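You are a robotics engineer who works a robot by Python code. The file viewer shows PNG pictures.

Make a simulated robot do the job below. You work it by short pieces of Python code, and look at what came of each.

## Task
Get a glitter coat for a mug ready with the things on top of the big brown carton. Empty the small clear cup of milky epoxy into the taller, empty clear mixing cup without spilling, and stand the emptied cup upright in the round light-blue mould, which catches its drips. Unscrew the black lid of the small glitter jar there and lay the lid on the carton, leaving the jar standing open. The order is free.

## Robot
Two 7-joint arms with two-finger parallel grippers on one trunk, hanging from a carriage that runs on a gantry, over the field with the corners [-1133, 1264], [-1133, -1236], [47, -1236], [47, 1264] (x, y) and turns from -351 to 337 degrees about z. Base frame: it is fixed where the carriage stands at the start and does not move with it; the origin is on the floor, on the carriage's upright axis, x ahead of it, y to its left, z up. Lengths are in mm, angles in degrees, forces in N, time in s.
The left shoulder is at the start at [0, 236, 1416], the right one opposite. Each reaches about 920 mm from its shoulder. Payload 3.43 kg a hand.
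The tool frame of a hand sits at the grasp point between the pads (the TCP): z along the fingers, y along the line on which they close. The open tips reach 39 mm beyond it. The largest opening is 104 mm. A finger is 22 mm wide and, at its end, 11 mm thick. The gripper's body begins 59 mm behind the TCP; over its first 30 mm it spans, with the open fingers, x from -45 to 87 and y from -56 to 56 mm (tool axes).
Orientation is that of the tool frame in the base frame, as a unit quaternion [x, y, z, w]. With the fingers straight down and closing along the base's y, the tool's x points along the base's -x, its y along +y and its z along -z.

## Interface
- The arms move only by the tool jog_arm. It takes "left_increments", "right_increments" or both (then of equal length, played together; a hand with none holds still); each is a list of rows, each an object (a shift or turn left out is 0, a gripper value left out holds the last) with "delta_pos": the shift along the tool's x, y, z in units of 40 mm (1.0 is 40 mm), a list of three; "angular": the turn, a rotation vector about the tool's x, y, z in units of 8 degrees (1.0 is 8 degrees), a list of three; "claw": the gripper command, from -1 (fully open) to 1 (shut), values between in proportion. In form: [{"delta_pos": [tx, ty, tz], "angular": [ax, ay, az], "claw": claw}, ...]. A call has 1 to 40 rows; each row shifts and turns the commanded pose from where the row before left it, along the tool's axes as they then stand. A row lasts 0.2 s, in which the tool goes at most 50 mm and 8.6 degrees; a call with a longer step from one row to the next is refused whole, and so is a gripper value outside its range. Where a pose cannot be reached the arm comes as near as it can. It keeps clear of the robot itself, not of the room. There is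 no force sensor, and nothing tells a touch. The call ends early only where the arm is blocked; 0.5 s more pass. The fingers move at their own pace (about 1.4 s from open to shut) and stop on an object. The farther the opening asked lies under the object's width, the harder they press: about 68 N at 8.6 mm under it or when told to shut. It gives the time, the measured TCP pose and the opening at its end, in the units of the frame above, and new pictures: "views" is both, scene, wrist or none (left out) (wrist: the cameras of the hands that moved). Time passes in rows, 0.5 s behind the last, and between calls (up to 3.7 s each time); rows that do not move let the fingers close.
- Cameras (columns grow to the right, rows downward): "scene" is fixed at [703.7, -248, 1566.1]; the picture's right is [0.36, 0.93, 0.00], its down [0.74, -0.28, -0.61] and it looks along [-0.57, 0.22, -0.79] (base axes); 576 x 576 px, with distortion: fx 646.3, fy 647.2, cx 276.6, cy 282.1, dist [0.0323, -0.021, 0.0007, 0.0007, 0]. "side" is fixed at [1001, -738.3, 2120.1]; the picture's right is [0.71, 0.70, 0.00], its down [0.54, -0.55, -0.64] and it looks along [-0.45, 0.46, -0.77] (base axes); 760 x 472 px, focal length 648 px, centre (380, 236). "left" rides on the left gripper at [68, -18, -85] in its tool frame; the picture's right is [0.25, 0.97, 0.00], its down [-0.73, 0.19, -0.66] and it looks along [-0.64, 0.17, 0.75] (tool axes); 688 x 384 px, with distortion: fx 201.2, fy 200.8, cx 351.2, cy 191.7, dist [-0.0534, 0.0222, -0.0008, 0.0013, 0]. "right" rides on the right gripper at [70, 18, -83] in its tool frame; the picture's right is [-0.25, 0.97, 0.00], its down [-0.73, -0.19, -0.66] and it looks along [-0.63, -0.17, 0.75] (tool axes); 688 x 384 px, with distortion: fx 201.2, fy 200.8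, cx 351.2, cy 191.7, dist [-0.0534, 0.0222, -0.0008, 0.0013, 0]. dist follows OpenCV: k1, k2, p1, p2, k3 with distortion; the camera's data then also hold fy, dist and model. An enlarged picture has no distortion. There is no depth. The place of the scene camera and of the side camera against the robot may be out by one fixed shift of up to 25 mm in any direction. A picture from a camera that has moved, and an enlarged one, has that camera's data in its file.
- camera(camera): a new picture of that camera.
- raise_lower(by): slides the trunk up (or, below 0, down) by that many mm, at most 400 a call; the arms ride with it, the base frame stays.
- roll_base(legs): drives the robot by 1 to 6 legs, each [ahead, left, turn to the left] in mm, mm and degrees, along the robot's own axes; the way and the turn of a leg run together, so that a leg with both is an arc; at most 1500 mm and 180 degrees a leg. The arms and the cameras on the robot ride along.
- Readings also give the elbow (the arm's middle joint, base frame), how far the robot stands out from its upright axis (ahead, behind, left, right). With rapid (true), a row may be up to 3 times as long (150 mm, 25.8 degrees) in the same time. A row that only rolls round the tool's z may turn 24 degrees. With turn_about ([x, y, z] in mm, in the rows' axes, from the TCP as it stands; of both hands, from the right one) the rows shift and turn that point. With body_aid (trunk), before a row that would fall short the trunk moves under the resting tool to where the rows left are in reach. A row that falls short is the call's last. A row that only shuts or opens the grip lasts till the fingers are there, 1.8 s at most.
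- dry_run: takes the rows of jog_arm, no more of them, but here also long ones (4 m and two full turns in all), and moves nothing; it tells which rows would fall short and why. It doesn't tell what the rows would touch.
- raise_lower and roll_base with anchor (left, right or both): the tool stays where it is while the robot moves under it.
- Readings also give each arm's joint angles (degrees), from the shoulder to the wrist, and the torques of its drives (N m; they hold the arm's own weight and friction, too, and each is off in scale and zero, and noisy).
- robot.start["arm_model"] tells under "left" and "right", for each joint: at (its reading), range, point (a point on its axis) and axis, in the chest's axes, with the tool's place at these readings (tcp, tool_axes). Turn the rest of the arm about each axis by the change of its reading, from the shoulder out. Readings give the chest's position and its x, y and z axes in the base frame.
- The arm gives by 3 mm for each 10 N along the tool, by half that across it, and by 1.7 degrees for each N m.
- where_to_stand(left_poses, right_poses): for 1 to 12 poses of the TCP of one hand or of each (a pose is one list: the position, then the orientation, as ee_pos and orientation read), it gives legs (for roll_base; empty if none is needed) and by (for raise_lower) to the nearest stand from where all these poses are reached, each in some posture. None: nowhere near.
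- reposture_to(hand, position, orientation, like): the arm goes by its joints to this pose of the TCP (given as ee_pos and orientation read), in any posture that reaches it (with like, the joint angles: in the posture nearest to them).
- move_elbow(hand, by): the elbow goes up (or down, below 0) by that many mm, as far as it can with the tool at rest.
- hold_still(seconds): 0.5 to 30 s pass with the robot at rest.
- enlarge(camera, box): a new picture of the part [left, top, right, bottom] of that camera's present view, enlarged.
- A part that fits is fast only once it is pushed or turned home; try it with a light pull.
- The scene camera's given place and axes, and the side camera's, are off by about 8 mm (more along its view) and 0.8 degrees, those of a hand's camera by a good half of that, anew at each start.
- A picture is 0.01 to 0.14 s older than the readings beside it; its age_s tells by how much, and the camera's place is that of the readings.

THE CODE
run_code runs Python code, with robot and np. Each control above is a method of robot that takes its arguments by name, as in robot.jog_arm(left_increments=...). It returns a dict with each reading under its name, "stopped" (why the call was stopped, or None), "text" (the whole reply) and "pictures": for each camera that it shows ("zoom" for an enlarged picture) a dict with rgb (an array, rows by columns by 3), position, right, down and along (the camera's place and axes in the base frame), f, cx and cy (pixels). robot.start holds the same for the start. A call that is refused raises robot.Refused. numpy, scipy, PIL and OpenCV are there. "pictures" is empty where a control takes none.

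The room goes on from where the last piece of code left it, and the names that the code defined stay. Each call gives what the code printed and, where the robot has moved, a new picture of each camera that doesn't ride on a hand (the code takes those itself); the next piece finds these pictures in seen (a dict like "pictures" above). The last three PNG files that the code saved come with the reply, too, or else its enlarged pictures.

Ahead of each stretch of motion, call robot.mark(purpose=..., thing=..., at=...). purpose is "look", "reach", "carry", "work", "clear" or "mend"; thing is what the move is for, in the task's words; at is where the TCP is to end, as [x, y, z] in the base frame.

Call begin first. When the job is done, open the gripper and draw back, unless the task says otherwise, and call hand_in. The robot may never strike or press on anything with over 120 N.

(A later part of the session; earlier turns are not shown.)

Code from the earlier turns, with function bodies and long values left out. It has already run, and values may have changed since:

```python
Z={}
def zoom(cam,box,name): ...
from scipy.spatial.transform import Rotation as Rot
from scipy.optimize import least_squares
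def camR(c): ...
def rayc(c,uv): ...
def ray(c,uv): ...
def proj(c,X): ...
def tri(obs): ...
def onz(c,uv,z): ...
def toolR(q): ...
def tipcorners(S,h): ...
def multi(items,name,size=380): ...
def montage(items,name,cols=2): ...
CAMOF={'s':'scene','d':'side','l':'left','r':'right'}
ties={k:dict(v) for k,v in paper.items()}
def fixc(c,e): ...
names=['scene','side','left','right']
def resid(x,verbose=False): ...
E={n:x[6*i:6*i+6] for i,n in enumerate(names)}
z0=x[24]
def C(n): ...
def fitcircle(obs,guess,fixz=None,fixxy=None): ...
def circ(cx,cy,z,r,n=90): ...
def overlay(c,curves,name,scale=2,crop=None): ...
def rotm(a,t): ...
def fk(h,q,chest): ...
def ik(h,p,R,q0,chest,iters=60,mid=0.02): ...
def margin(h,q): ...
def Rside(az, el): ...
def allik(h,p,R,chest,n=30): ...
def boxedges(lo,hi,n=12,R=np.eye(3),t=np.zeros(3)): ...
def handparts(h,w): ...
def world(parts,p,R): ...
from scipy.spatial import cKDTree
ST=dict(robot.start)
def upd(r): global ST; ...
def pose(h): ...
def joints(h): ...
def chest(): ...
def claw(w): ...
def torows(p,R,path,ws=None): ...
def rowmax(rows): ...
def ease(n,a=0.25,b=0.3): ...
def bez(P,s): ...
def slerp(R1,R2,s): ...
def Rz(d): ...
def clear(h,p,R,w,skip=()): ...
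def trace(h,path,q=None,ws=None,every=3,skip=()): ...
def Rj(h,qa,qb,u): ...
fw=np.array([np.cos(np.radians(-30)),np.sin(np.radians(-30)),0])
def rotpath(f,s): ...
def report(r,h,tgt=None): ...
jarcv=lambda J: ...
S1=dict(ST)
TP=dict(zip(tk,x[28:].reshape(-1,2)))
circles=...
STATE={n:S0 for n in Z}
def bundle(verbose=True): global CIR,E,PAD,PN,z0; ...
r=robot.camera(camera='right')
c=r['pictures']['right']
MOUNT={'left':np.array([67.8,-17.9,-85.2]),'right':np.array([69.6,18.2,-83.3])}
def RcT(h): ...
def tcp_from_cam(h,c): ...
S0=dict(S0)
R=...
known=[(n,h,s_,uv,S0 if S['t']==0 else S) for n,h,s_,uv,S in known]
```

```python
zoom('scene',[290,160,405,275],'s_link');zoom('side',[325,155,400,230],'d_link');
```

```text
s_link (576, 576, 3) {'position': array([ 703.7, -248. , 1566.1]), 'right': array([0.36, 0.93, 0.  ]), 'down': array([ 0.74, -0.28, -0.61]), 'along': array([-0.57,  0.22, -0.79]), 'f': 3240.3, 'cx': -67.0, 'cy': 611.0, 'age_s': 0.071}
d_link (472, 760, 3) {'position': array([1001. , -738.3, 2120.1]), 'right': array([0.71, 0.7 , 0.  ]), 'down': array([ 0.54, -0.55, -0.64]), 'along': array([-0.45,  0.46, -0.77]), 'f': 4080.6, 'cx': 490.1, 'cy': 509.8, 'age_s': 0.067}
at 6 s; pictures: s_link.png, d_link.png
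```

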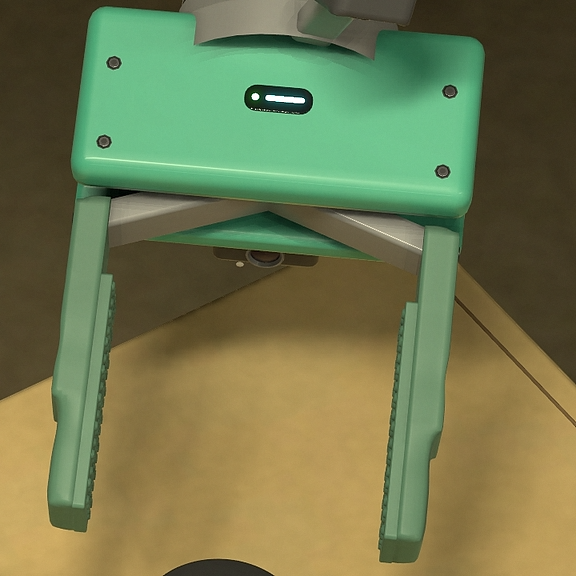

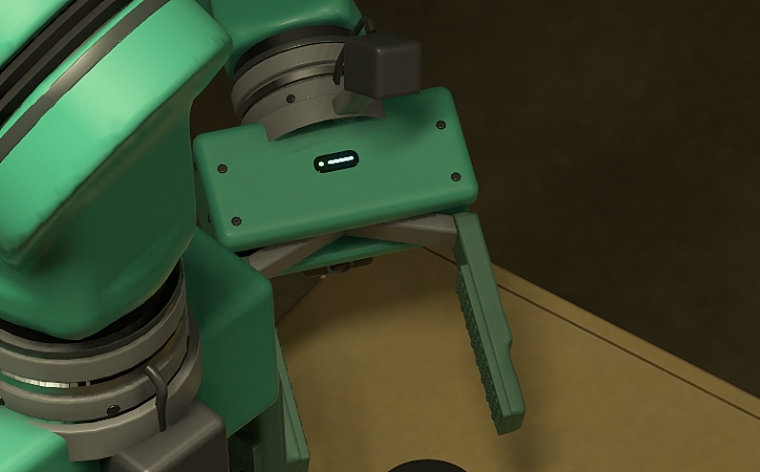

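```python
def tipz(w):return 39-0.182*(104-w)
def handparts(h,w):
    Rc=RcT(h);dz=tipz(w)-39;t=np.array([0,0,dz])
    parts={'f1':np.vstack([boxedges([-11,w/2,12],[11,w/2+11,39],t=t),boxedges([-11.5,w/2,-46],[11.5,w/2+15,12],t=t)]),
     'f2':np.vstack([boxedges([-11,-w/2-11,12],[11,-w/2,39],t=t),boxedges([-11.5,-w/2-15,-46],[11.5,-w/2,12],t=t)]),
     'body':boxedges([-23,-55,-107],[23,55,-59],n=24),'box':boxedges([-45,-16,-100],[-25,16,-68]),
     'cam':boxedges([-11.5,-11.5,-24],[11.5,11.5,-2],R=Rc,t=MOUNT[h]),
     'wrist':np.vstack([circ(0,0,z,36,24) for z in(-110,-140,-170)]+[circ(0,0,z,50,24) for z in(-200,-230,-260)])}
    return parts
pl=world(handparts('left',104),S0['left_ee_pos'],toolR(S0['left_orientation']))
overlay(C('s_lh'),list(pl.values()),'o1',2,(120,10,420,260))
pl=world(handparts('left',80.6),S1['left_ee_pos'],toolR(S1['left_orientation']))
overlay(C('d_link'),list(pl.values()),'o2',2,(180,0,580,472))
JAR=CIR['lid'][:2].copy();CUP=CIR['cup'][:2].copy();MIX=CIR['mix'][:2].copy();MLD=CIR['mould'][:2].copy()
OBJ={'jar':(JAR,24,848),'cup':(CUP,24.5,818.5),'mix':(MIX,30.5,838),'mould':(MLD,49,799)}
for el,zc in((20,804),(18,804),(17,805),(15,806)):
    R_=Rside(-30,el);p_=np.r_[JAR,zc]-(tipz(47)-9)*R_[:,2]
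    T=cKDTree(np.vstack(list(world(handparts('left',47),p_,R_).values())));m={}
    for yaw in range(0,360,5):
        for k,v in world(handparts('right',45),np.r_[JAR,837.5+tipz(45)],Rside(yaw,90)).items():m[k]=min(m.get(k,999),round(T.query(v)[0].min()))
    print(el,zc,clear('left',p_,R_,80),m)
```

```text
20 804 {'top': 8, 'jar': 16, 'cup': 242, 'mix': 110, 'mould': 88} {'f1': 11, 'f2': 11, 'body': 11, 'box': 26, 'cam': 12, 'wrist': 60}
18 804 {'top': 8, 'jar': 16, 'cup': 242, 'mix': 110, 'mould': 89} {'f1': 12, 'f2': 12, 'body': 16, 'box': 31, 'cam': 14, 'wrist': 65}
17 805 {'top': 7, 'jar': 16, 'cup': 242, 'mix': 110, 'mould': 89} {'f1': 12, 'f2': 12, 'body': 18, 'box': 33, 'cam': 14, 'wrist': 67}
15 806 {'top': 5, 'jar': 16, 'cup': 242, 'mix': 110, 'mould': 89} {'f1': 12, 'f2': 12, 'body': 22, 'box': 37, 'cam': 17, 'wrist': 71}
at 6 s; pictures: o1.png, o2.png
```

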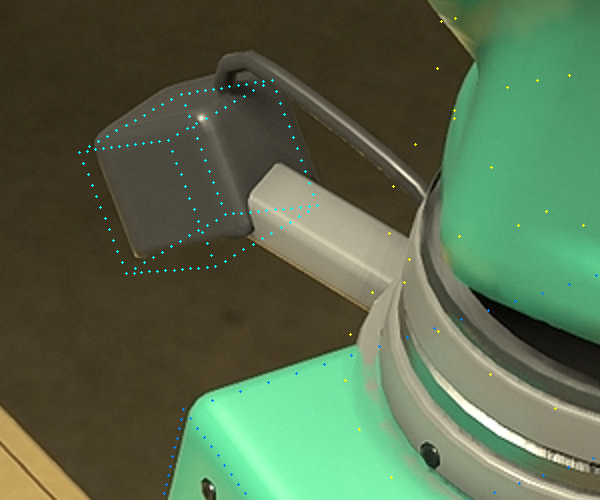

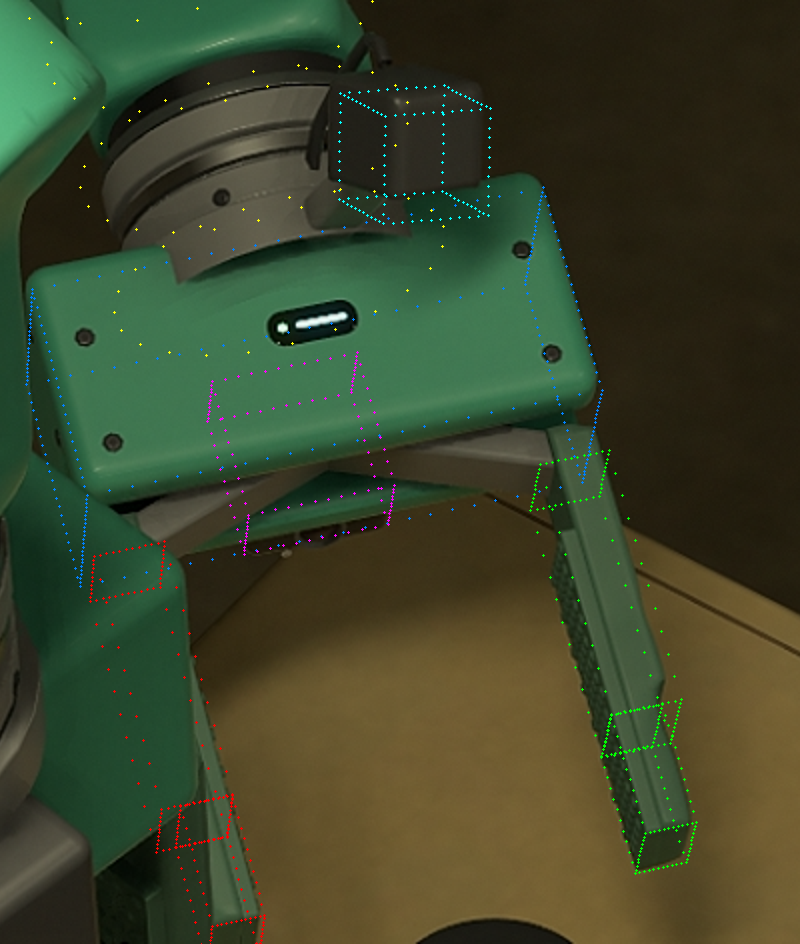

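```python
def truepose(h):
    c=robot.camera(camera=h)['pictures'][h];return tcp_from_cam(h,c)
RL=Rside(-30,17);pL=np.r_[JAR,805]-(tipz(47)-9)*RL[:,2]
p0,R0=truepose('left')
n=8;s=ease(n,0.2,0.5)
ctrl=[p0,pL-22*fw+[0,0,6],pL]
pathL=[(bez(ctrl,a),slerp(R0,RL,min(1,a*1.4))) for a in s]
trace('left',pathL,ws=[80]*n,every=1)
pr,Rr=truepose('right')
pLid=np.r_[JAR,837.5+tipz(45)]
pathR=[(pr,Rr)]*n+[(pLid+[0,0,80],Rside(200,90)),(pLid,Rside(200,90))]+[(pLid,Rside(200+20*i,90)) for i in range(1,17)]
pl_=pathL+[pathL[-1]]*(len(pathR)-n)
r=robot.dry_run(left_increments=torows(p0,R0,pl_,[47]*len(pl_)),right_increments=torows(pr,Rr,pathR,[45]*len(pathR)));print(r['text'])
if r['text'].startswith('every row is in reach'):
    robot.mark(purpose='reach',thing='glitter jar',at=[float(v) for v in pL])
    r=upd(robot.jog_arm(left_increments=torows(p0,R0,pathL),views='none'));report(r,'left',(pL,RL))
    p,R=truepose('left');print(p-pL)
    zoom('left',[270,80,440,230],'l_jar2');overlay(C('l_jar2'),jarcv(JAR),'o2',2)
    zoom('scene',[280,250,390,360],'s_j')
```

```text
0 [191.  28. 849.] [-81. -43.   2.  98.  72.  56. 103.] err 0.0 0.0 {'top': 46, 'jar': 25, 'cup': 289, 'mix': 156, 'mould': 130}
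1 [198.  23. 838.] [-78. -40.   0.  95.  69.  53. 106.] err 0.0 0.0 {'top': 36, 'jar': 20, 'cup': 279, 'mix': 147, 'mould': 120}
2 [207.  18. 828.] [-75. -37.  -0.  92.  65.  50. 110.] err 0.0 0.0 {'top': 26, 'jar': 17, 'cup': 269, 'mix': 137, 'mould': 111}
3 [215.  13. 820.] [-72. -35.   1.  88.  62.  49. 113.] err 0.0 0.0 {'top': 17, 'jar': 16, 'cup': 259, 'mix': 128, 'mould': 102}
4 [222.   9. 815.] [-70. -34.   1.  86.  59.  47. 115.] err 0.0 0.0 {'top': 11, 'jar': 16, 'cup': 252, 'mix': 120, 'mould': 96}
5 [227.   6. 812.] [-68. -33.   1.  85.  58.  46. 117.] err 0.0 0.0 {'top': 9, 'jar': 16, 'cup': 246, 'mix': 114, 'mould': 92}
6 [230.   5. 811.] [-68. -33.   1.  84.  57.  45. 117.] err 0.0 0.0 {'top': 8, 'jar': 16, 'cup': 243, 'mix': 111, 'mould': 90}
7 [230.   4. 811.] [-67. -33.   1.  84.  57.  45. 117.] err 0.0 0.0 {'top': 7, 'jar': 16, 'cup': 242, 'mix': 110, 'mould': 89}
every row is in reach
t 8.2 stopped None left [230.7   2.7 810.2] w 80.6 q [-67.6 -36.2   9.1  79.7  57.   44.9 117.4] chest [  -0.6   -0.9 1424.2]
  err [ 0.21 -1.57 -0.54] [ 0.19 -0.03 -0.29]
[-0.03 -0.81  0.72]
l_jar2 (382, 688, 3) {'position': array([186. ,  49.4, 901.4]), 'right': array([-0.42, -0.87,  0.24]), 'down': array([-0.82,  0.26, -0.51]), 'along': array([ 0.38, -0.41, -0.83]), 'f': 502.0, 'cx': 334.8, 'cy': 285.2, 'age_s': 0.051}
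s_j (576, 576, 3) {'position': array([ 703.7, -248. , 1566.1]), 'right': array([0.36, 0.93, 0.  ]), 'down': array([ 0.74, -0.28, -0.61]), 'along': array([-0.57,  0.22, -0.79]), 'f': 3390.4, 'cx': -18.0, 'cy': 168.1, 'age_s': 0.07}
at 8 s; pictures: scene, side, l_jar2.png, o2.png, s_j.png
```

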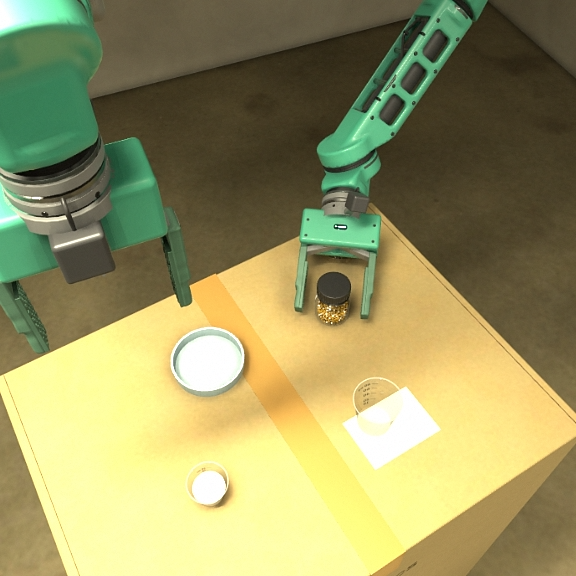

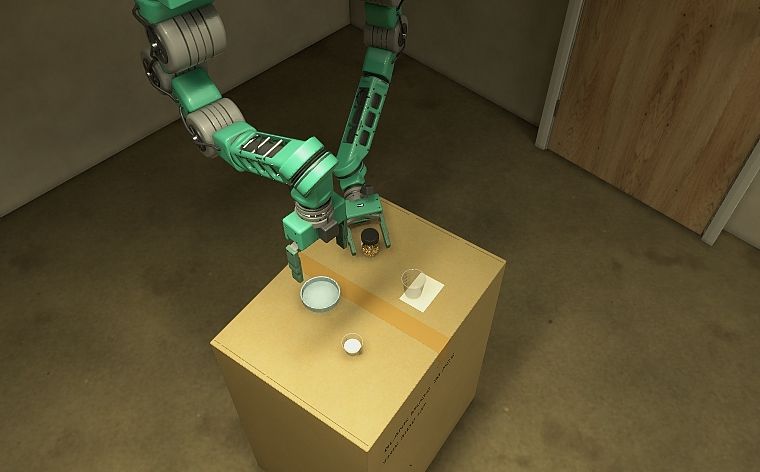

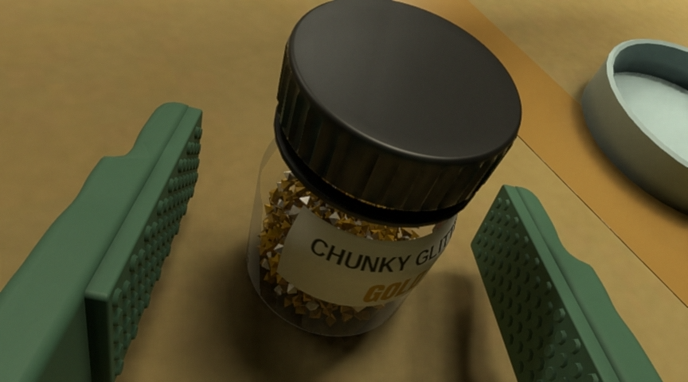

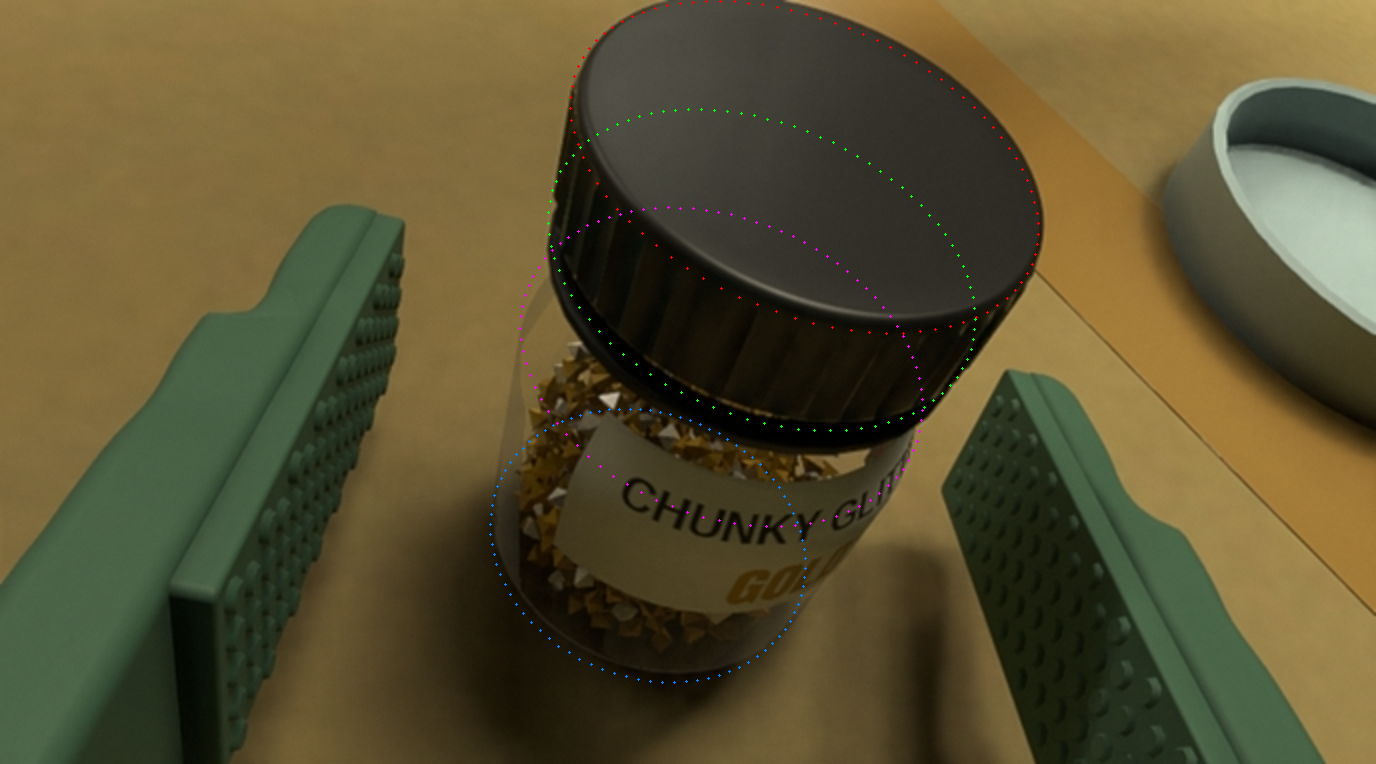

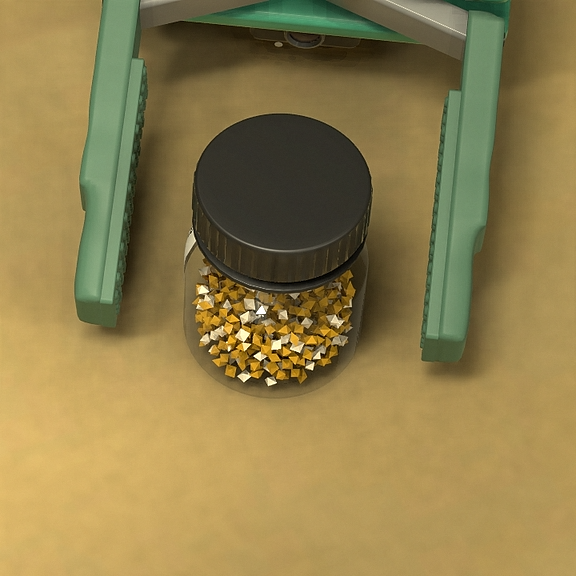

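```python
pr,Rr=truepose('right')
RLid=Rside(200,90)
above=pLid+[0,0,40]
n=18;s=ease(n,0.2,0.4)
ctrl=[pr,np.array([320,-130,1080.]),above+[0,0,70],above]
pathR=[(bez(ctrl,a),slerp(Rr,RLid,a)) for a in s]
wsR=[104]*4+[64]*(n-4)
trace('right',pathR,ws=wsR,every=3)
rowsR=torows(pr,Rr,pathR,wsR);print(rowmax(rowsR))
rowsL=[{'claw':claw(38)} for _ in range(n)]
r=robot.dry_run(left_increments=rowsL,right_increments=rowsR);print(r['text'])
if r['text'].startswith('every row is in reach'):
    robot.mark(purpose='reach',thing='black lid of the glitter jar',at=[float(v) for v in pLid])
    r=upd(robot.jog_arm(left_increments=rowsL,right_increments=rowsR,views='none'));report(r,'left',(pL,RL));report(r,'right',(above,RLid))
    print(truepose('left')[0]-pL,truepose('right')[0]-above)
    zoom('left',[270,60,440,210],'l_jar3');overlay(C('l_jar3'),jarcv(JAR),'o1',2)
    zoom('right',[260,60,430,210],'r_jar3');overlay(C('r_jar3'),jarcv(JAR),'o2',2)
    zoom('side',[335,200,405,270],'d_j')
```

```text
0 [ 385. -273. 1149.] [  5. -41.  88.  71. 106. 164. 100.] err 0.1 0.0 {'top': 330, 'jar': 340, 'cup': 292, 'mix': 313, 'mould': 318}
3 [ 352. -203. 1111.] [ -5. -43.  73.  88. 108. 162. 110.] err 0.0 0.0 {'top': 292, 'jar': 264, 'cup': 257, 'mix': 254, 'mould': 276}
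6 [ 306. -114. 1051.] [-22. -34.  45. 105. 114. 155. 128.] err 0.0 0.0 {'top': 239, 'jar': 180, 'cup': 230, 'mix': 200, 'mould': 220}
9 [270. -46. 989.] [-35. -23.  18. 114. 125. 142. 147.] err 0.0 0.0 {'top': 177, 'jar': 109, 'cup': 231, 'mix': 160, 'mould': 167}
12 [251. -12. 936.] [-42. -19.  11. 111. 134. 128. 159.] err 0.0 0.0 {'top': 125, 'jar': 57, 'cup': 239, 'mix': 132, 'mould': 137}
15 [247.  -5. 910.] [-43. -18.   9. 108. 138. 122. 161.] err 0.0 0.0 {'top': 99, 'jar': 32, 'cup': 238, 'mix': 122, 'mould': 124}
17 [247.  -5. 906.] [-43. -18.   9. 107. 138. 121. 161.] err 0.0 0.0 {'top': 94, 'jar': 27, 'cup': 237, 'mix': 121, 'mould': 121}
(np.float64(40.46597480296441), np.float64(1.5862630631853532))
every row is in reach
t 12.3 stopped None left [230.1   3.3 812.9] w 48.0 q [-67.8 -36.1   8.9  79.5  56.7  45.1 117.7] chest [  -0.5   -0.3 1426.1]
  err [-0.39 -0.97  2.16] [ 0.2   0.06 -0.46]
t 12.3 stopped None right [246.4  -6.8 904.8] w 64.1 q [-43.  -33.3  36.7  90.5 141.6 115.3 165. ] chest [  -0.5   -0.3 1426.1]
  err [-0.34 -1.69 -0.96] [-0.11 -0.02 -0.3 ]
[-0.48 -0.68  1.54] [-0.91 -2.07 -0.5 ]
l_jar3 (382, 688, 3) {'position': array([185.7,  49.9, 902.1]), 'right': array([-0.42, -0.87,  0.24]), 'down': array([-0.82,  0.26, -0.51]), 'along': array([ 0.38, -0.41, -0.83]), 'f': 499.9, 'cx': 334.7, 'cy': 335.9, 'age_s': 0.029}
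r_jar3 (382, 688, 3) {'position': array([174.2, -13.4, 988.6]), 'right': array([-0.09,  1.  , -0.  ]), 'down': array([0.75, 0.07, 0.66]), 'along': array([ 0.65,  0.06, -0.75]), 'f': 499.5, 'cx': 360.5, 'cy': 336.0, 'age_s': 0.031}
d_j (472, 760, 3) {'position': array([1001. , -738.3, 2120.1]), 'right': array([0.71, 0.7 , 0.  ]), 'down': array([ 0.54, -0.55, -0.64]), 'along': array([-0.45,  0.46, -0.77]), 'f': 4372.1, 'cx': 447.4, 'cy': 242.7, 'age_s': 0.077}
at 12 s; pictures: scene, side, r_jar3.png, o2.png, d_j.png
```

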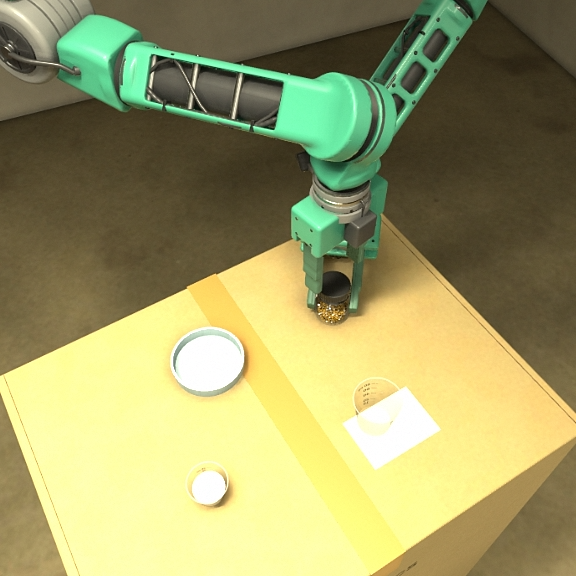

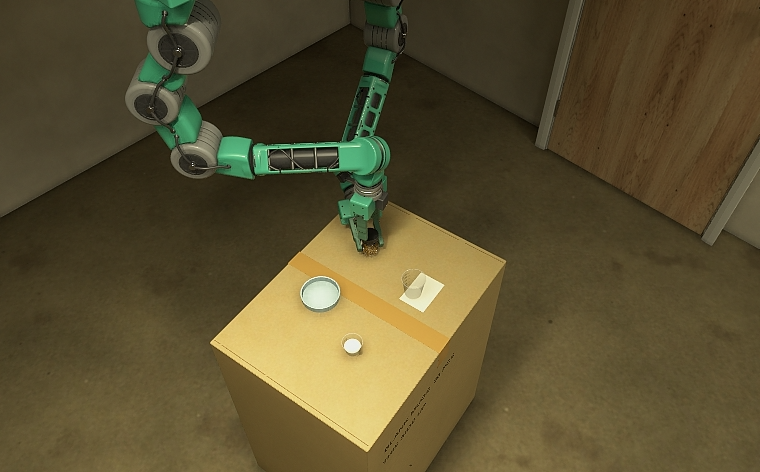

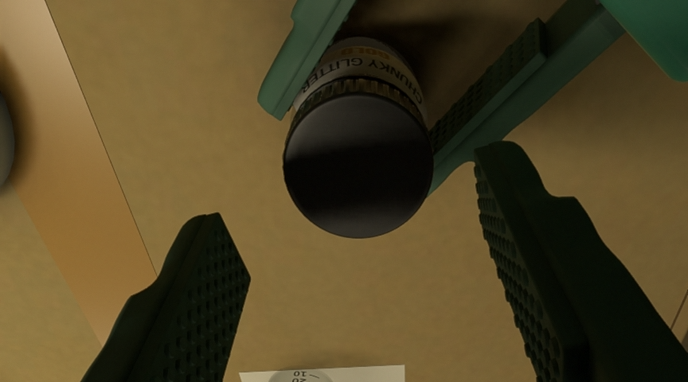

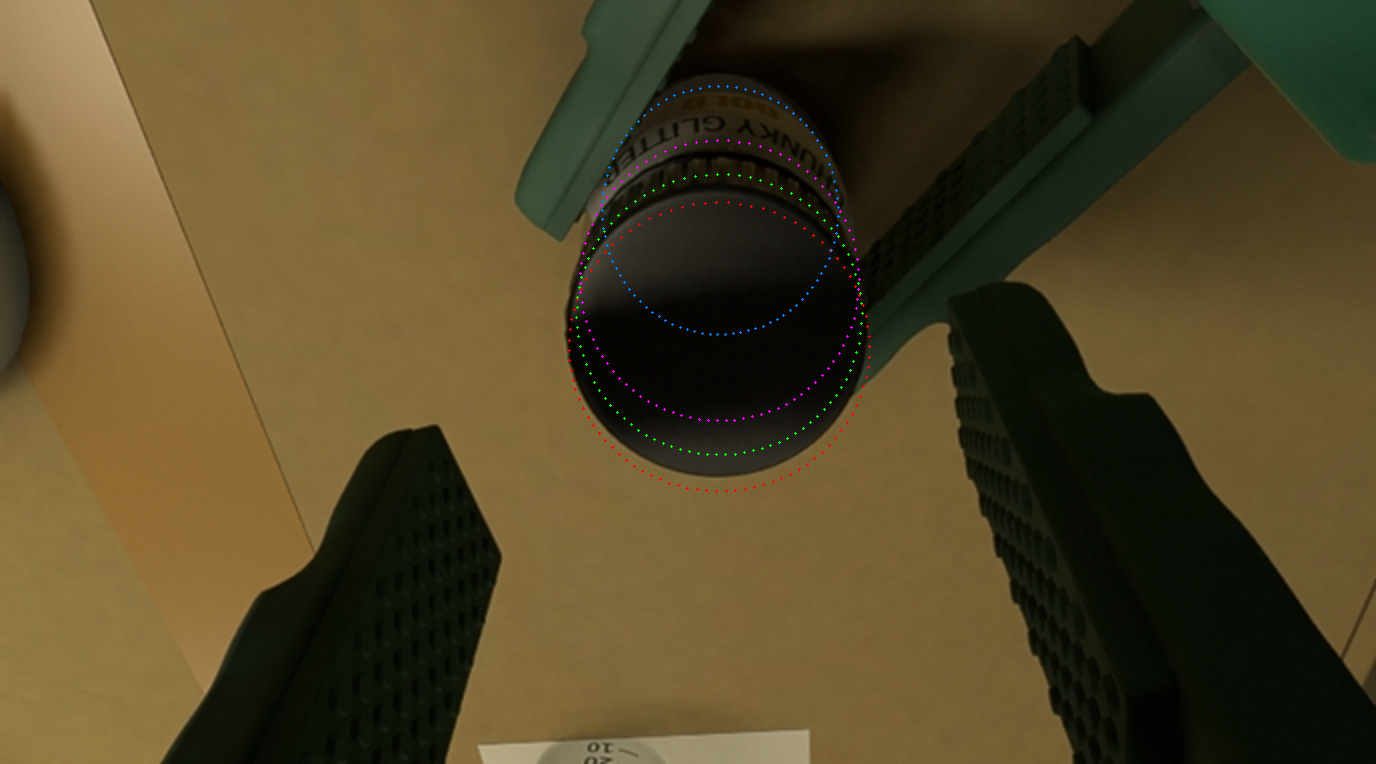

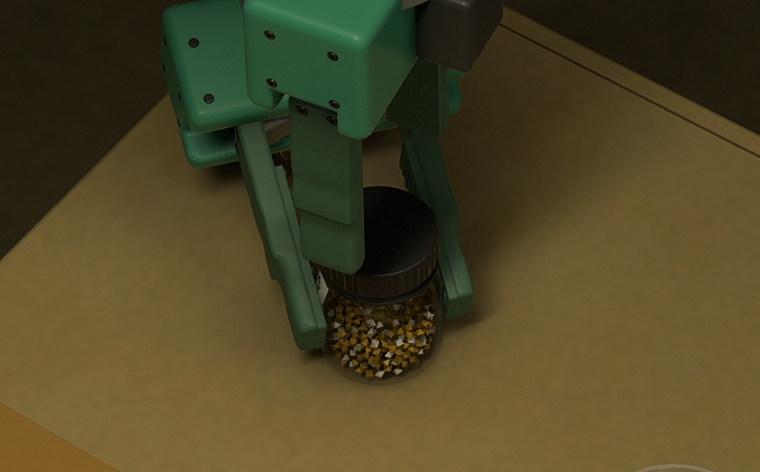

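```python
S2=dict(ST)
for h in('left','right'):
    p,R=truepose(h);S2[h+'_ee_pos']=p;S2[h+'_orientation']=Rot.from_matrix(R).as_quat()
zoom('scene',[285,245,381,341],'s_j3');overlay(C('s_j3'),jarcv(JAR)+[np.array(list(tipcorners(S2,'right').values()))+[0,0,7.3]],'o2',2)
montage([('right',[290,180,400,250],'r_paper3'),('right',[170,10,290,160],'r_tape3')],'m1')
overlay(C('l_jar3'),jarcv(JAR),'o1',2)
for n in['r_paper3','r_jar3']:
    print(n,{k:proj(C(n),np.r_[v,z0])[0].round(0).tolist() for k,v in TP.items()})
```

```text
s_j3 (576, 576, 3) {'position': array([ 703.7, -248. , 1566.1]), 'right': array([0.36, 0.93, 0.  ]), 'down': array([ 0.74, -0.28, -0.61]), 'along': array([-0.57,  0.22, -0.79]), 'f': 3882.7, 'cx': -50.7, 'cy': 222.5, 'age_s': 0.081}
m1 382 688
r_paper3 {'A': [111.0, 145.0], 'B': [471.0, 129.0], 'C': [473.0, 285.0], 'D': [161.0, 297.0], 'c1': [2112.0, -2285.0], 'c2': [-3498.0, -1526.0], 'c3': [882.0, 417.0], 'c4': [-679.0, 469.0], 't1': [142.0, 448.0], 't2': [17.0, 452.0]}
r_jar3 {'A': [238.0, 374.0], 'B': [403.0, 366.0], 'C': [404.0, 438.0], 'D': [260.0, 444.0], 'c1': [1159.0, -746.0], 'c2': [-1425.0, -396.0], 'c3': [593.0, 499.0], 'c4': [-127.0, 523.0], 't1': [251.0, 513.0], 't2': [194.0, 515.0]}
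at 12 s; pictures: o2.png, m1.png, o1.png
```

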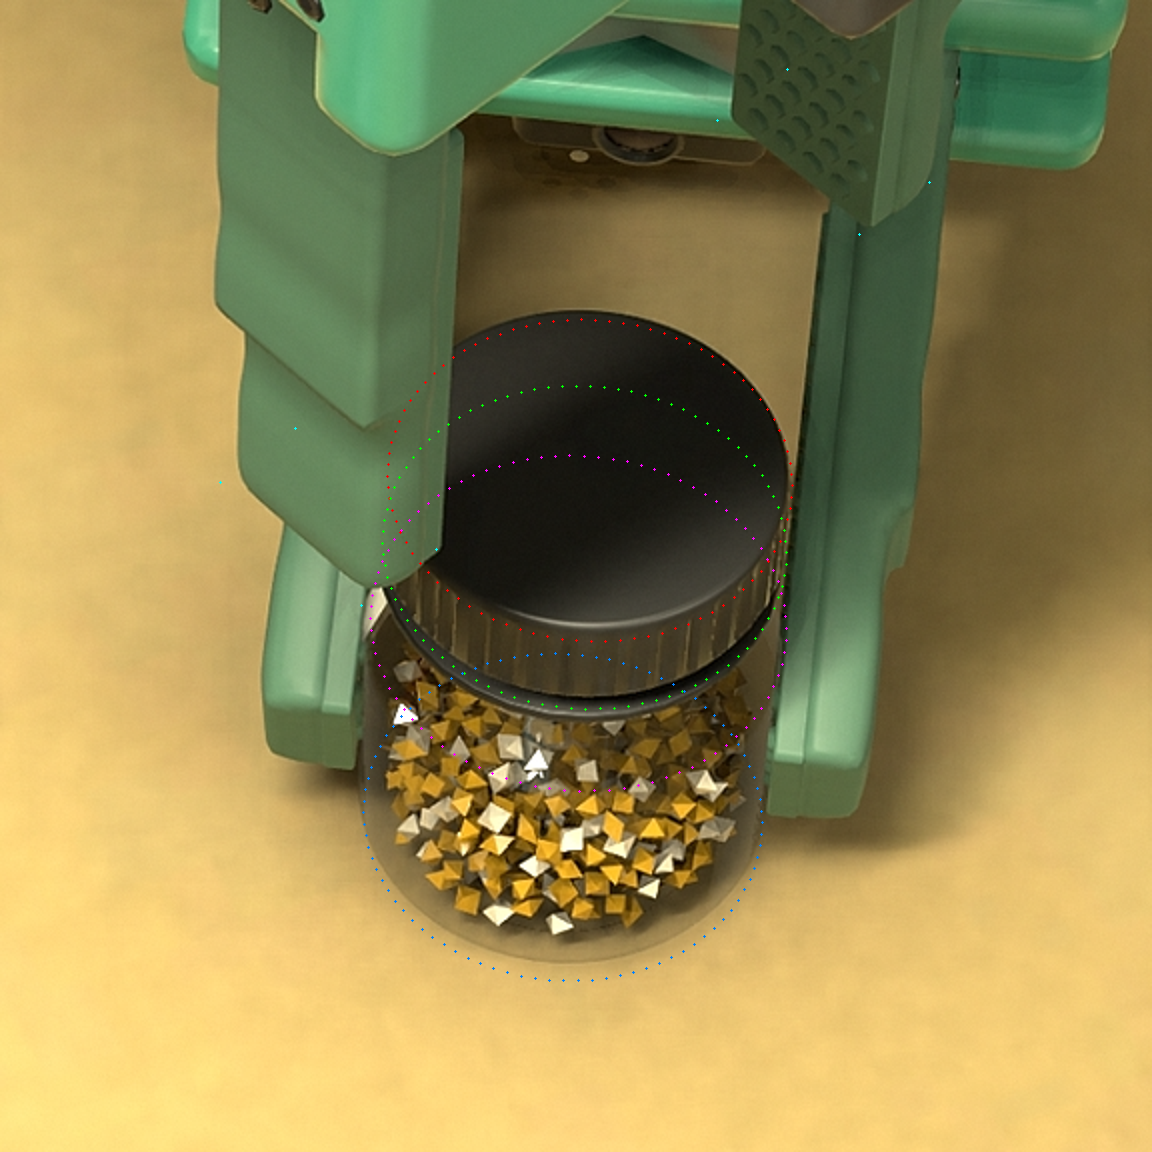

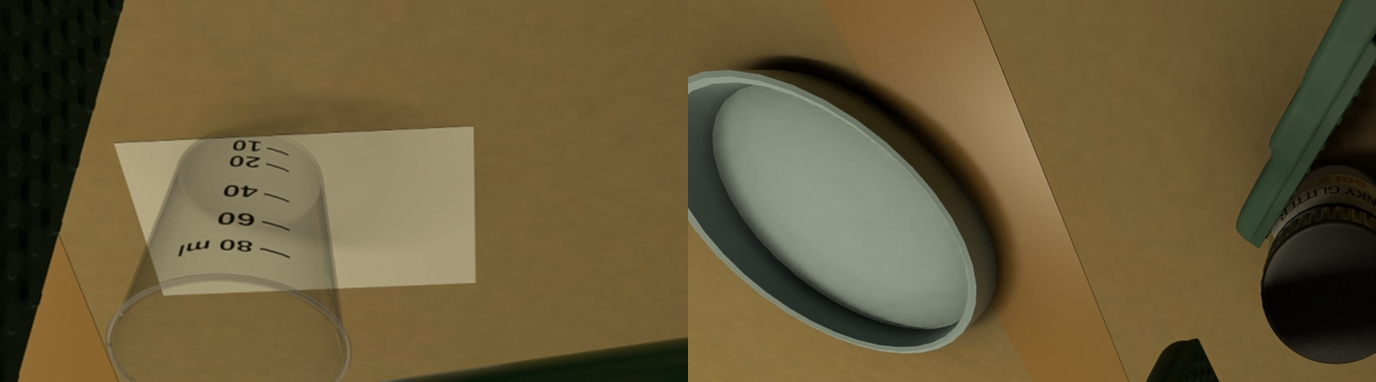

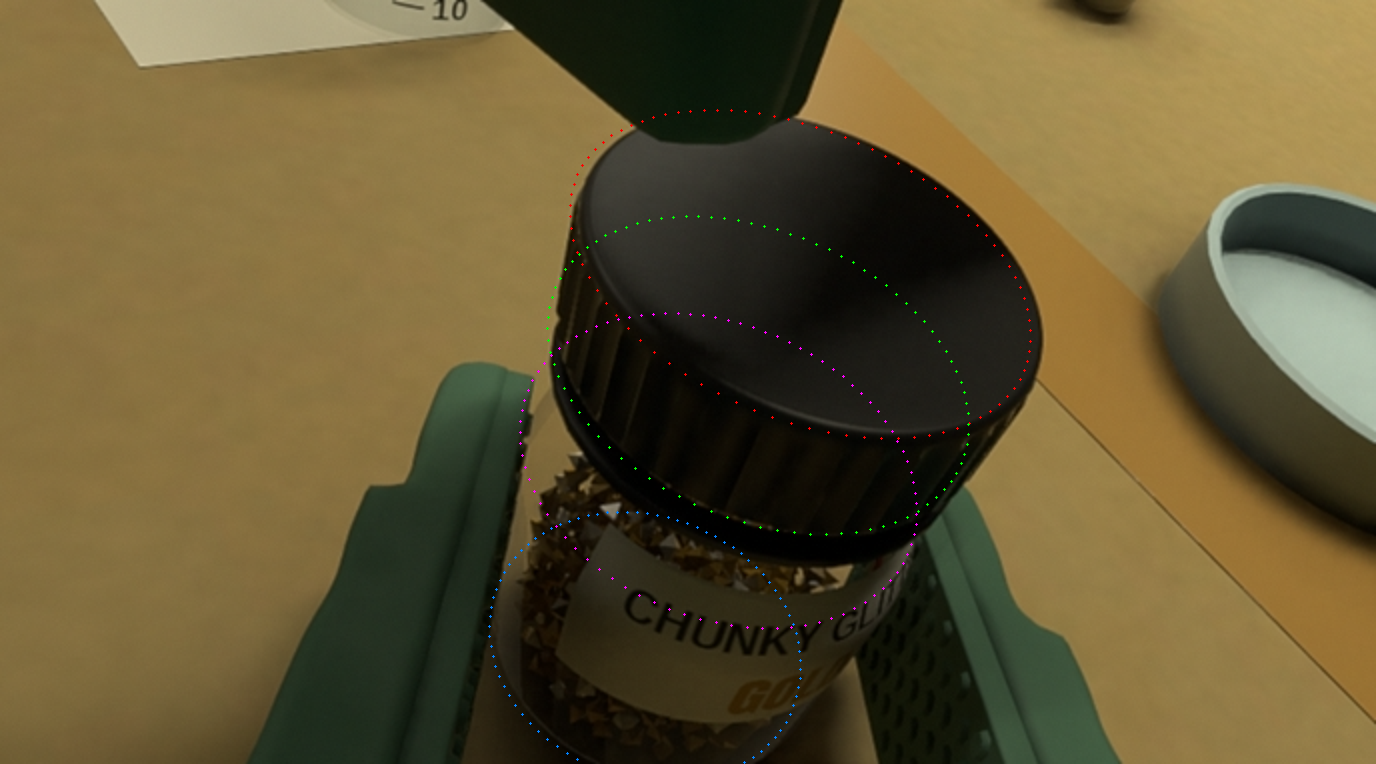

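```python
for n in['s_j3','r_jar3','l_jar3','d_j','r_paper3','r_tape3']:STATE[n]=S2
ties['A']['r_paper3']=(114,143.5);ties['B']['r_paper3']=(473.5,126.5);ties['C']['r_paper3']=(475.5,283);ties['D']['r_paper3']=(163,295.5)
for n,s_,uv in [('s_j3',(-1,-1),(220.5,274)),('s_j3',(-1,1),(436.5,113)),('s_j3',(1,1),(366,56)),('r_jar3',(1,-1),(218,212.5)),('r_jar3',(-1,-1),(251,278)),('r_jar3',(1,1),(474,148.5))]:
    known.append((n,'right',s_,uv,S2))
for n,s_,uv in [('s_j3',(-1,-1),(385,406)),('s_j3',(-1,1),(175.5,385))]:known.append((n,'left',s_,uv,S2))
circles['lid2']=dict(g=[246,-5,848,22.3],obs={'s_j3':[(292,155),(394,240),(295,313)],'r_jar3':[(285,165),(433,166),(358,238),(358,95)],'l_jar3':[(290,108),(521,170),(450,218)],'d_j':[(382,186),(439,231),(382,276)]})
circles['mould']['obs']['r_tape3']=[(40,70),(288,290),(218,353)]
circles['mix']['obs']['r_paper3']=[(107,343),(218,273),(353,352)]
bundle()
```

```text
t2 l_tips [-0.07 -1.52]
lid s_jar (192, 180) 0.6885404491115779
lid s_jar (296, 255) -0.7127641760219916
cup d_cup (461, 421) -0.6774965799401222
cup l_cup2 (345, 137) 0.7413348625913976
cup l_cup2 (435, 234) 0.7873831566660883
cost 43.452519829102826 z0 779.969808490634
E {'scene': array([-3.51, 22.84, 16.1 , -0.27, -0.72,  1.25]), 'side': array([ 0.39, 20.64, -1.02,  0.12, -0.01,  0.26]), 'left': array([-4.19,  2.26, -1.59,  0.14,  0.09,  0.  ]), 'right': array([ 1.97,  8.16,  4.  , -0.34,  0.2 , -0.23])}
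pad {10: array([ -0.16,   0.44, -10.2 ]), 13: array([-0.21,  0.6 , -7.57]), 16: array([-0.36,  0.6 , -4.29]), 21: array([-0.39,  0.77,  0.06])}
pn {(0.0, 'left'): array([ 0.31, -0.04, -0.57,  0.02, -0.01, -0.01]), (0.0, 'right'): array([-0.37, -0.08, -0.01, -0.02, -0.01,  0.07]), (6.3, 'left'): array([-0.44, -0.53,  0.29, -0.05,  0.01, -0.05]), (12.3, 'left'): array([-0.12,  0.21, -0.42,  0.01, -0.  ,  0.03]), (12.3, 'right'): array([0.6 , 0.45, 0.76, 0.03, 0.02, 0.06])}
cir {'lid': array([246.51,  -5.45, 847.52,  22.21]), 'mould': array([ 260.11, -193.42,  798.06,   48.96]), 'cup': array([ 426.78, -245.02,  817.83,   24.4 ]), 'mix': array([416.35, -25.14, 837.28,  30.25]), 'lid2': array([245.55,  -5.  , 847.4 ,  22.18])}
sd 0.5568019640481295 {'lid': array([0.5 , 0.44, 0.54, 0.12]), 'mould': array([0.54, 0.49, 0.55, 0.14]), 'cup': array([0.57, 0.54, 0.54, 0.11]), 'mix': array([0.46, 0.42, 0.52, 0.11]), 'lid2': array([0.47, 0.43, 0.54, 0.13])} {10: array([1.  , 0.24, 0.91]), 13: array([0.17, 0.18, 0.62]), 16: array([0.23, 0.15, 0.58]), 21: array([0.12, 0.15, 0.42])}
at 12 s; pictures: none, as the robot has not moved
```

```python
JAR=CIR['lid2'][:2].copy();CUP=CIR['cup'][:2].copy();MIX=CIR['mix'][:2].copy();MLD=CIR['mould'][:2].copy()
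OBJ={'jar':(JAR,24,848),'cup':(CUP,24.5,818.5),'mix':(MIX,30.5,838),'mould':(MLD,49,799)}
OFF={'right':np.array([0.4,0.3,0.5]),'left':np.zeros(3)}
def now(h):
    p,R=truepose(h);return p+OFF[h],R
pLid=np.r_[JAR,837.5+tipz(45)]
pr,Rr=now('right')
n=6;s=ease(n,0.25,0.55)
pathR=[(bez([pr,pLid+[0,0,15],pLid],a),slerp(Rr,RLid,a)) for a in s]
robot.mark(purpose='reach',thing='black lid of the glitter jar',at=[float(v) for v in pLid])
r=upd(robot.jog_arm(right_increments=torows(pr,Rr,pathR)+[{},{'claw':claw(35)}],views='none'));report(r,'right',(pLid,RLid));report(r,'left',(pL,RL))
print(now('right')[0]-pLid,now('left')[0]-pL);print(r['text'])
zoom('left',[270,60,440,210],'l_jar4');zoom('scene',[285,245,381,341],'s_j4');zoom('side',[335,190,405,270],'d_j4');
```

```text
t 15.2 stopped None right [244.7  -4.9 866.3] w 45.3 q [-43.4 -30.3  32.4  86.6 145.4 107.8 168.7] chest [  -0.5   -0.3 1426.1]
  err [-0.85  0.1   0.54] [-0.25  0.07  0.28]
t 15.2 stopped None left [230.    3.5 812.9] w 48.0 q [-67.8 -36.1   8.9  79.4  56.5  45.3 117.9] chest [  -0.5   -0.3 1426.1]
  err [-0.49 -0.77  2.16] [ 0.19 -0.03 -0.29]
[-0.19 -0.35  0.75] [-0.58 -0.44  1.62]
t: 15.2
left_ee_pos: [230.0, 3.5, 812.9]
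left_orientation: [0.776, -0.211, 0.574, 0.154]
left_grip_width: 48.0
left_joint angles: [-67.8, -36.1, 8.9, 79.4, 56.5, 45.3, 117.9]
left_joint torques: [0.31, -1.55, 5.75, 7.99, -0.56, 0.16, -0.16]
left_elbow: [-52.0, 360.5, 1136.6]
right_ee_pos: [244.7, -4.9, 866.3]
right_orientation: [-0.176, 0.984, -0.002, -0.001]
right_grip_width: 45.3
right_joint angles: [-43.4, -30.3, 32.4, 86.6, 145.4, 107.8, 168.7]
right_joint torques: [-1.77, 6.99, 13.36, 10.25, 0.34, 0.24, 0.08]
right_elbow: [-27.5, -260.7, 1124.9]
right joints allow a turn about the tool's z of: [0.0, -340.0]
trunk travel left (down, up): [-598.0, 42.0]
robot x, y, heading: [-2.7, -1.3, -0.2]
stands out: [301.0, 147.0, 444.0, 379.0]
chest position: [-0.5, -0.3, 1426.1]
chest axes: [[1.0, 0.0, 0.0], [0.0, 1.0, 0.0], [0.0, 0.0, 1.0]]
l_jar4 (382, 688, 3) {'position': array([185.5,  50.2, 902.1]), 'right': array([-0.42, -0.87,  0.24]), 'down': array([-0.82,  0.26, -0.51]), 'along': array([ 0.38, -0.41, -0.83]), 'f': 499.9, 'cx': 334.7, 'cy': 335.9, 'age_s': 0.036}
s_j4 (576, 576, 3) {'position': array([ 703.7, -248. , 1566.1]), 'right': array([0.36, 0.93, 0.  ]), 'down': array([ 0.74, -0.28, -0.61]), 'along': array([-0.57,  0.22, -0.79]), 'f': 3882.7, 'cx': -50.7, 'cy': 222.5, 'age_s': 0.088}
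d_j4 (472, 760, 3) {'position': array([1001. , -738.3, 2120.1]), 'right': array([0.71, 0.7 , 0.  ]), 'down': array([ 0.54, -0.55, -0.64]), 'along': array([-0.45,  0.46, -0.77]), 'f': 3825.6, 'cx': 439.0, 'cy': 271.4, 'age_s': 0.084}
at 15 s; pictures: scene, side, l_jar4.png, s_j4.png, d_j4.png
```

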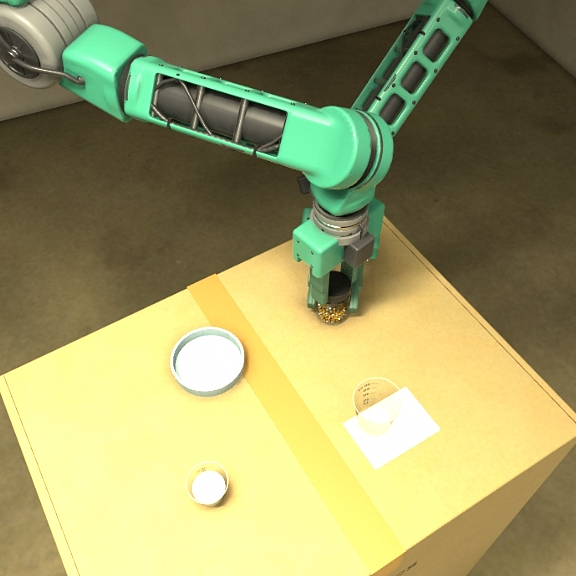

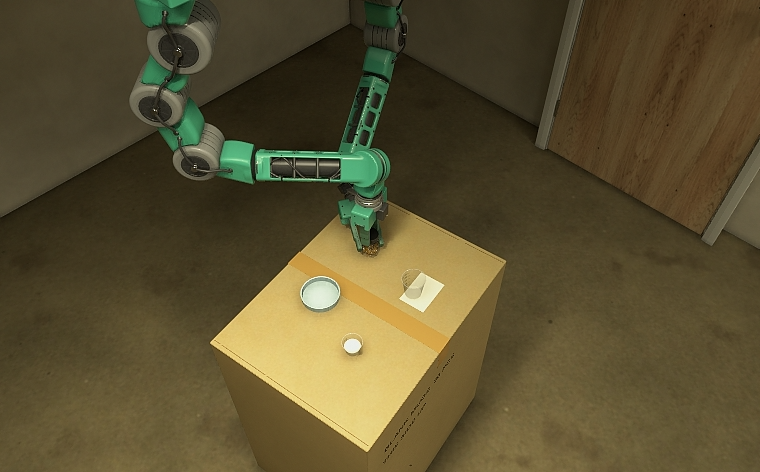

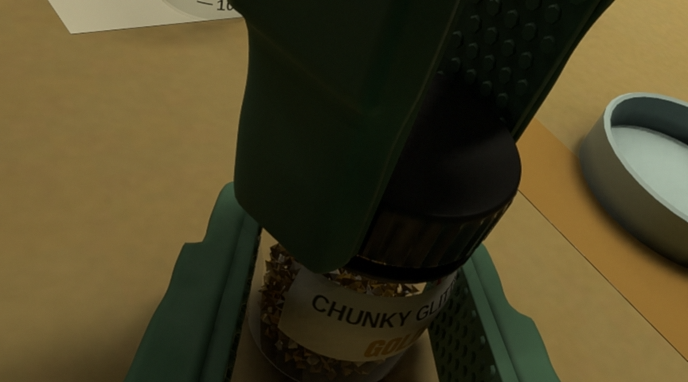

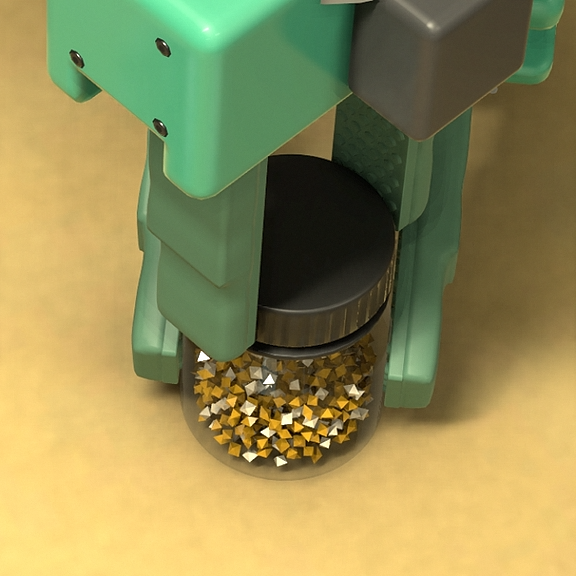

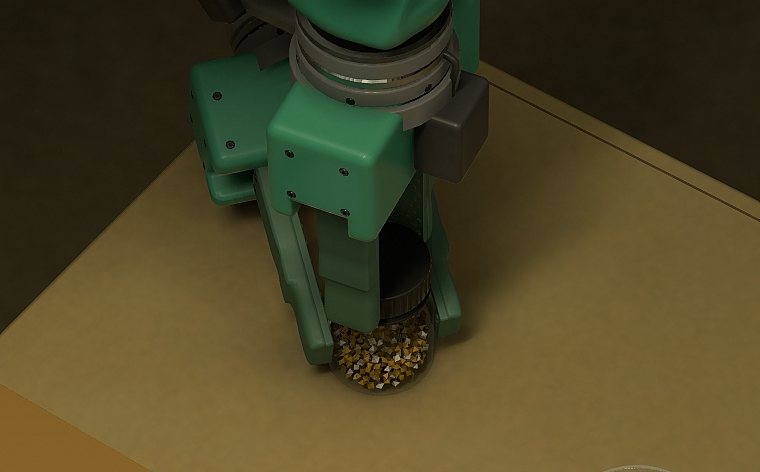

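```python
def turnrows(degs,pitch=3.2):
    return [{'delta_pos':[0,0,-pitch*d/360/40],'angular':[0,0,-d/8]} for d in degs]
robot.mark(purpose='work',thing='black lid of the glitter jar',at=[float(pLid[0]),float(pLid[1]),float(pLid[2]+3)])
r=upd(robot.jog_arm(right_increments=turnrows([3,5,7]+[8.5]*7),views='none'));report(r,'right');report(r,'left',(pL,RL))
print(now('right')[0]-pLid,now('left')[0]-pL,ST['right_joint torques'])
zoom('left',[270,60,440,210],'l_jar4');zoom('scene',[285,245,381,341],'s_j4');
```

```text
t 17.6 stopped None right [243.4  -4.7 866.2] w 45.3 q [-43.2 -32.4  36.3  84.1 146.2 107.   94.1] chest [  -0.5   -0.3 1426.1]
t 17.6 stopped None left [229.8   4.  810.9] w 46.5 q [-67.5 -36.1   9.   79.5  57.   44.7 117.7] chest [  -0.5   -0.3 1426.1]
  err [-0.69 -0.27  0.16] [ 0.21  0.3  -0.18]
[-1.17 -0.34  0.78] [ 0.09 -1.02  1.39] [-0.64, 6.65, 13.39, 9.97, -0.63, -0.54, -0.04]
l_jar4 (382, 688, 3) {'position': array([186.6,  49.4, 902.2]), 'right': array([-0.42, -0.87,  0.24]), 'down': array([-0.83,  0.26, -0.5 ]), 'along': array([ 0.38, -0.41, -0.83]), 'f': 499.9, 'cx': 334.7, 'cy': 335.9, 'age_s': 0.043}
s_j4 (576, 576, 3) {'position': array([ 703.7, -248. , 1566.1]), 'right': array([0.36, 0.93, 0.  ]), 'down': array([ 0.74, -0.28, -0.61]), 'along': array([-0.57,  0.22, -0.79]), 'f': 3882.7, 'cx': -50.7, 'cy': 222.5, 'age_s': 0.062}
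at 18 s; pictures: scene, side, l_jar4.png, s_j4.png
```

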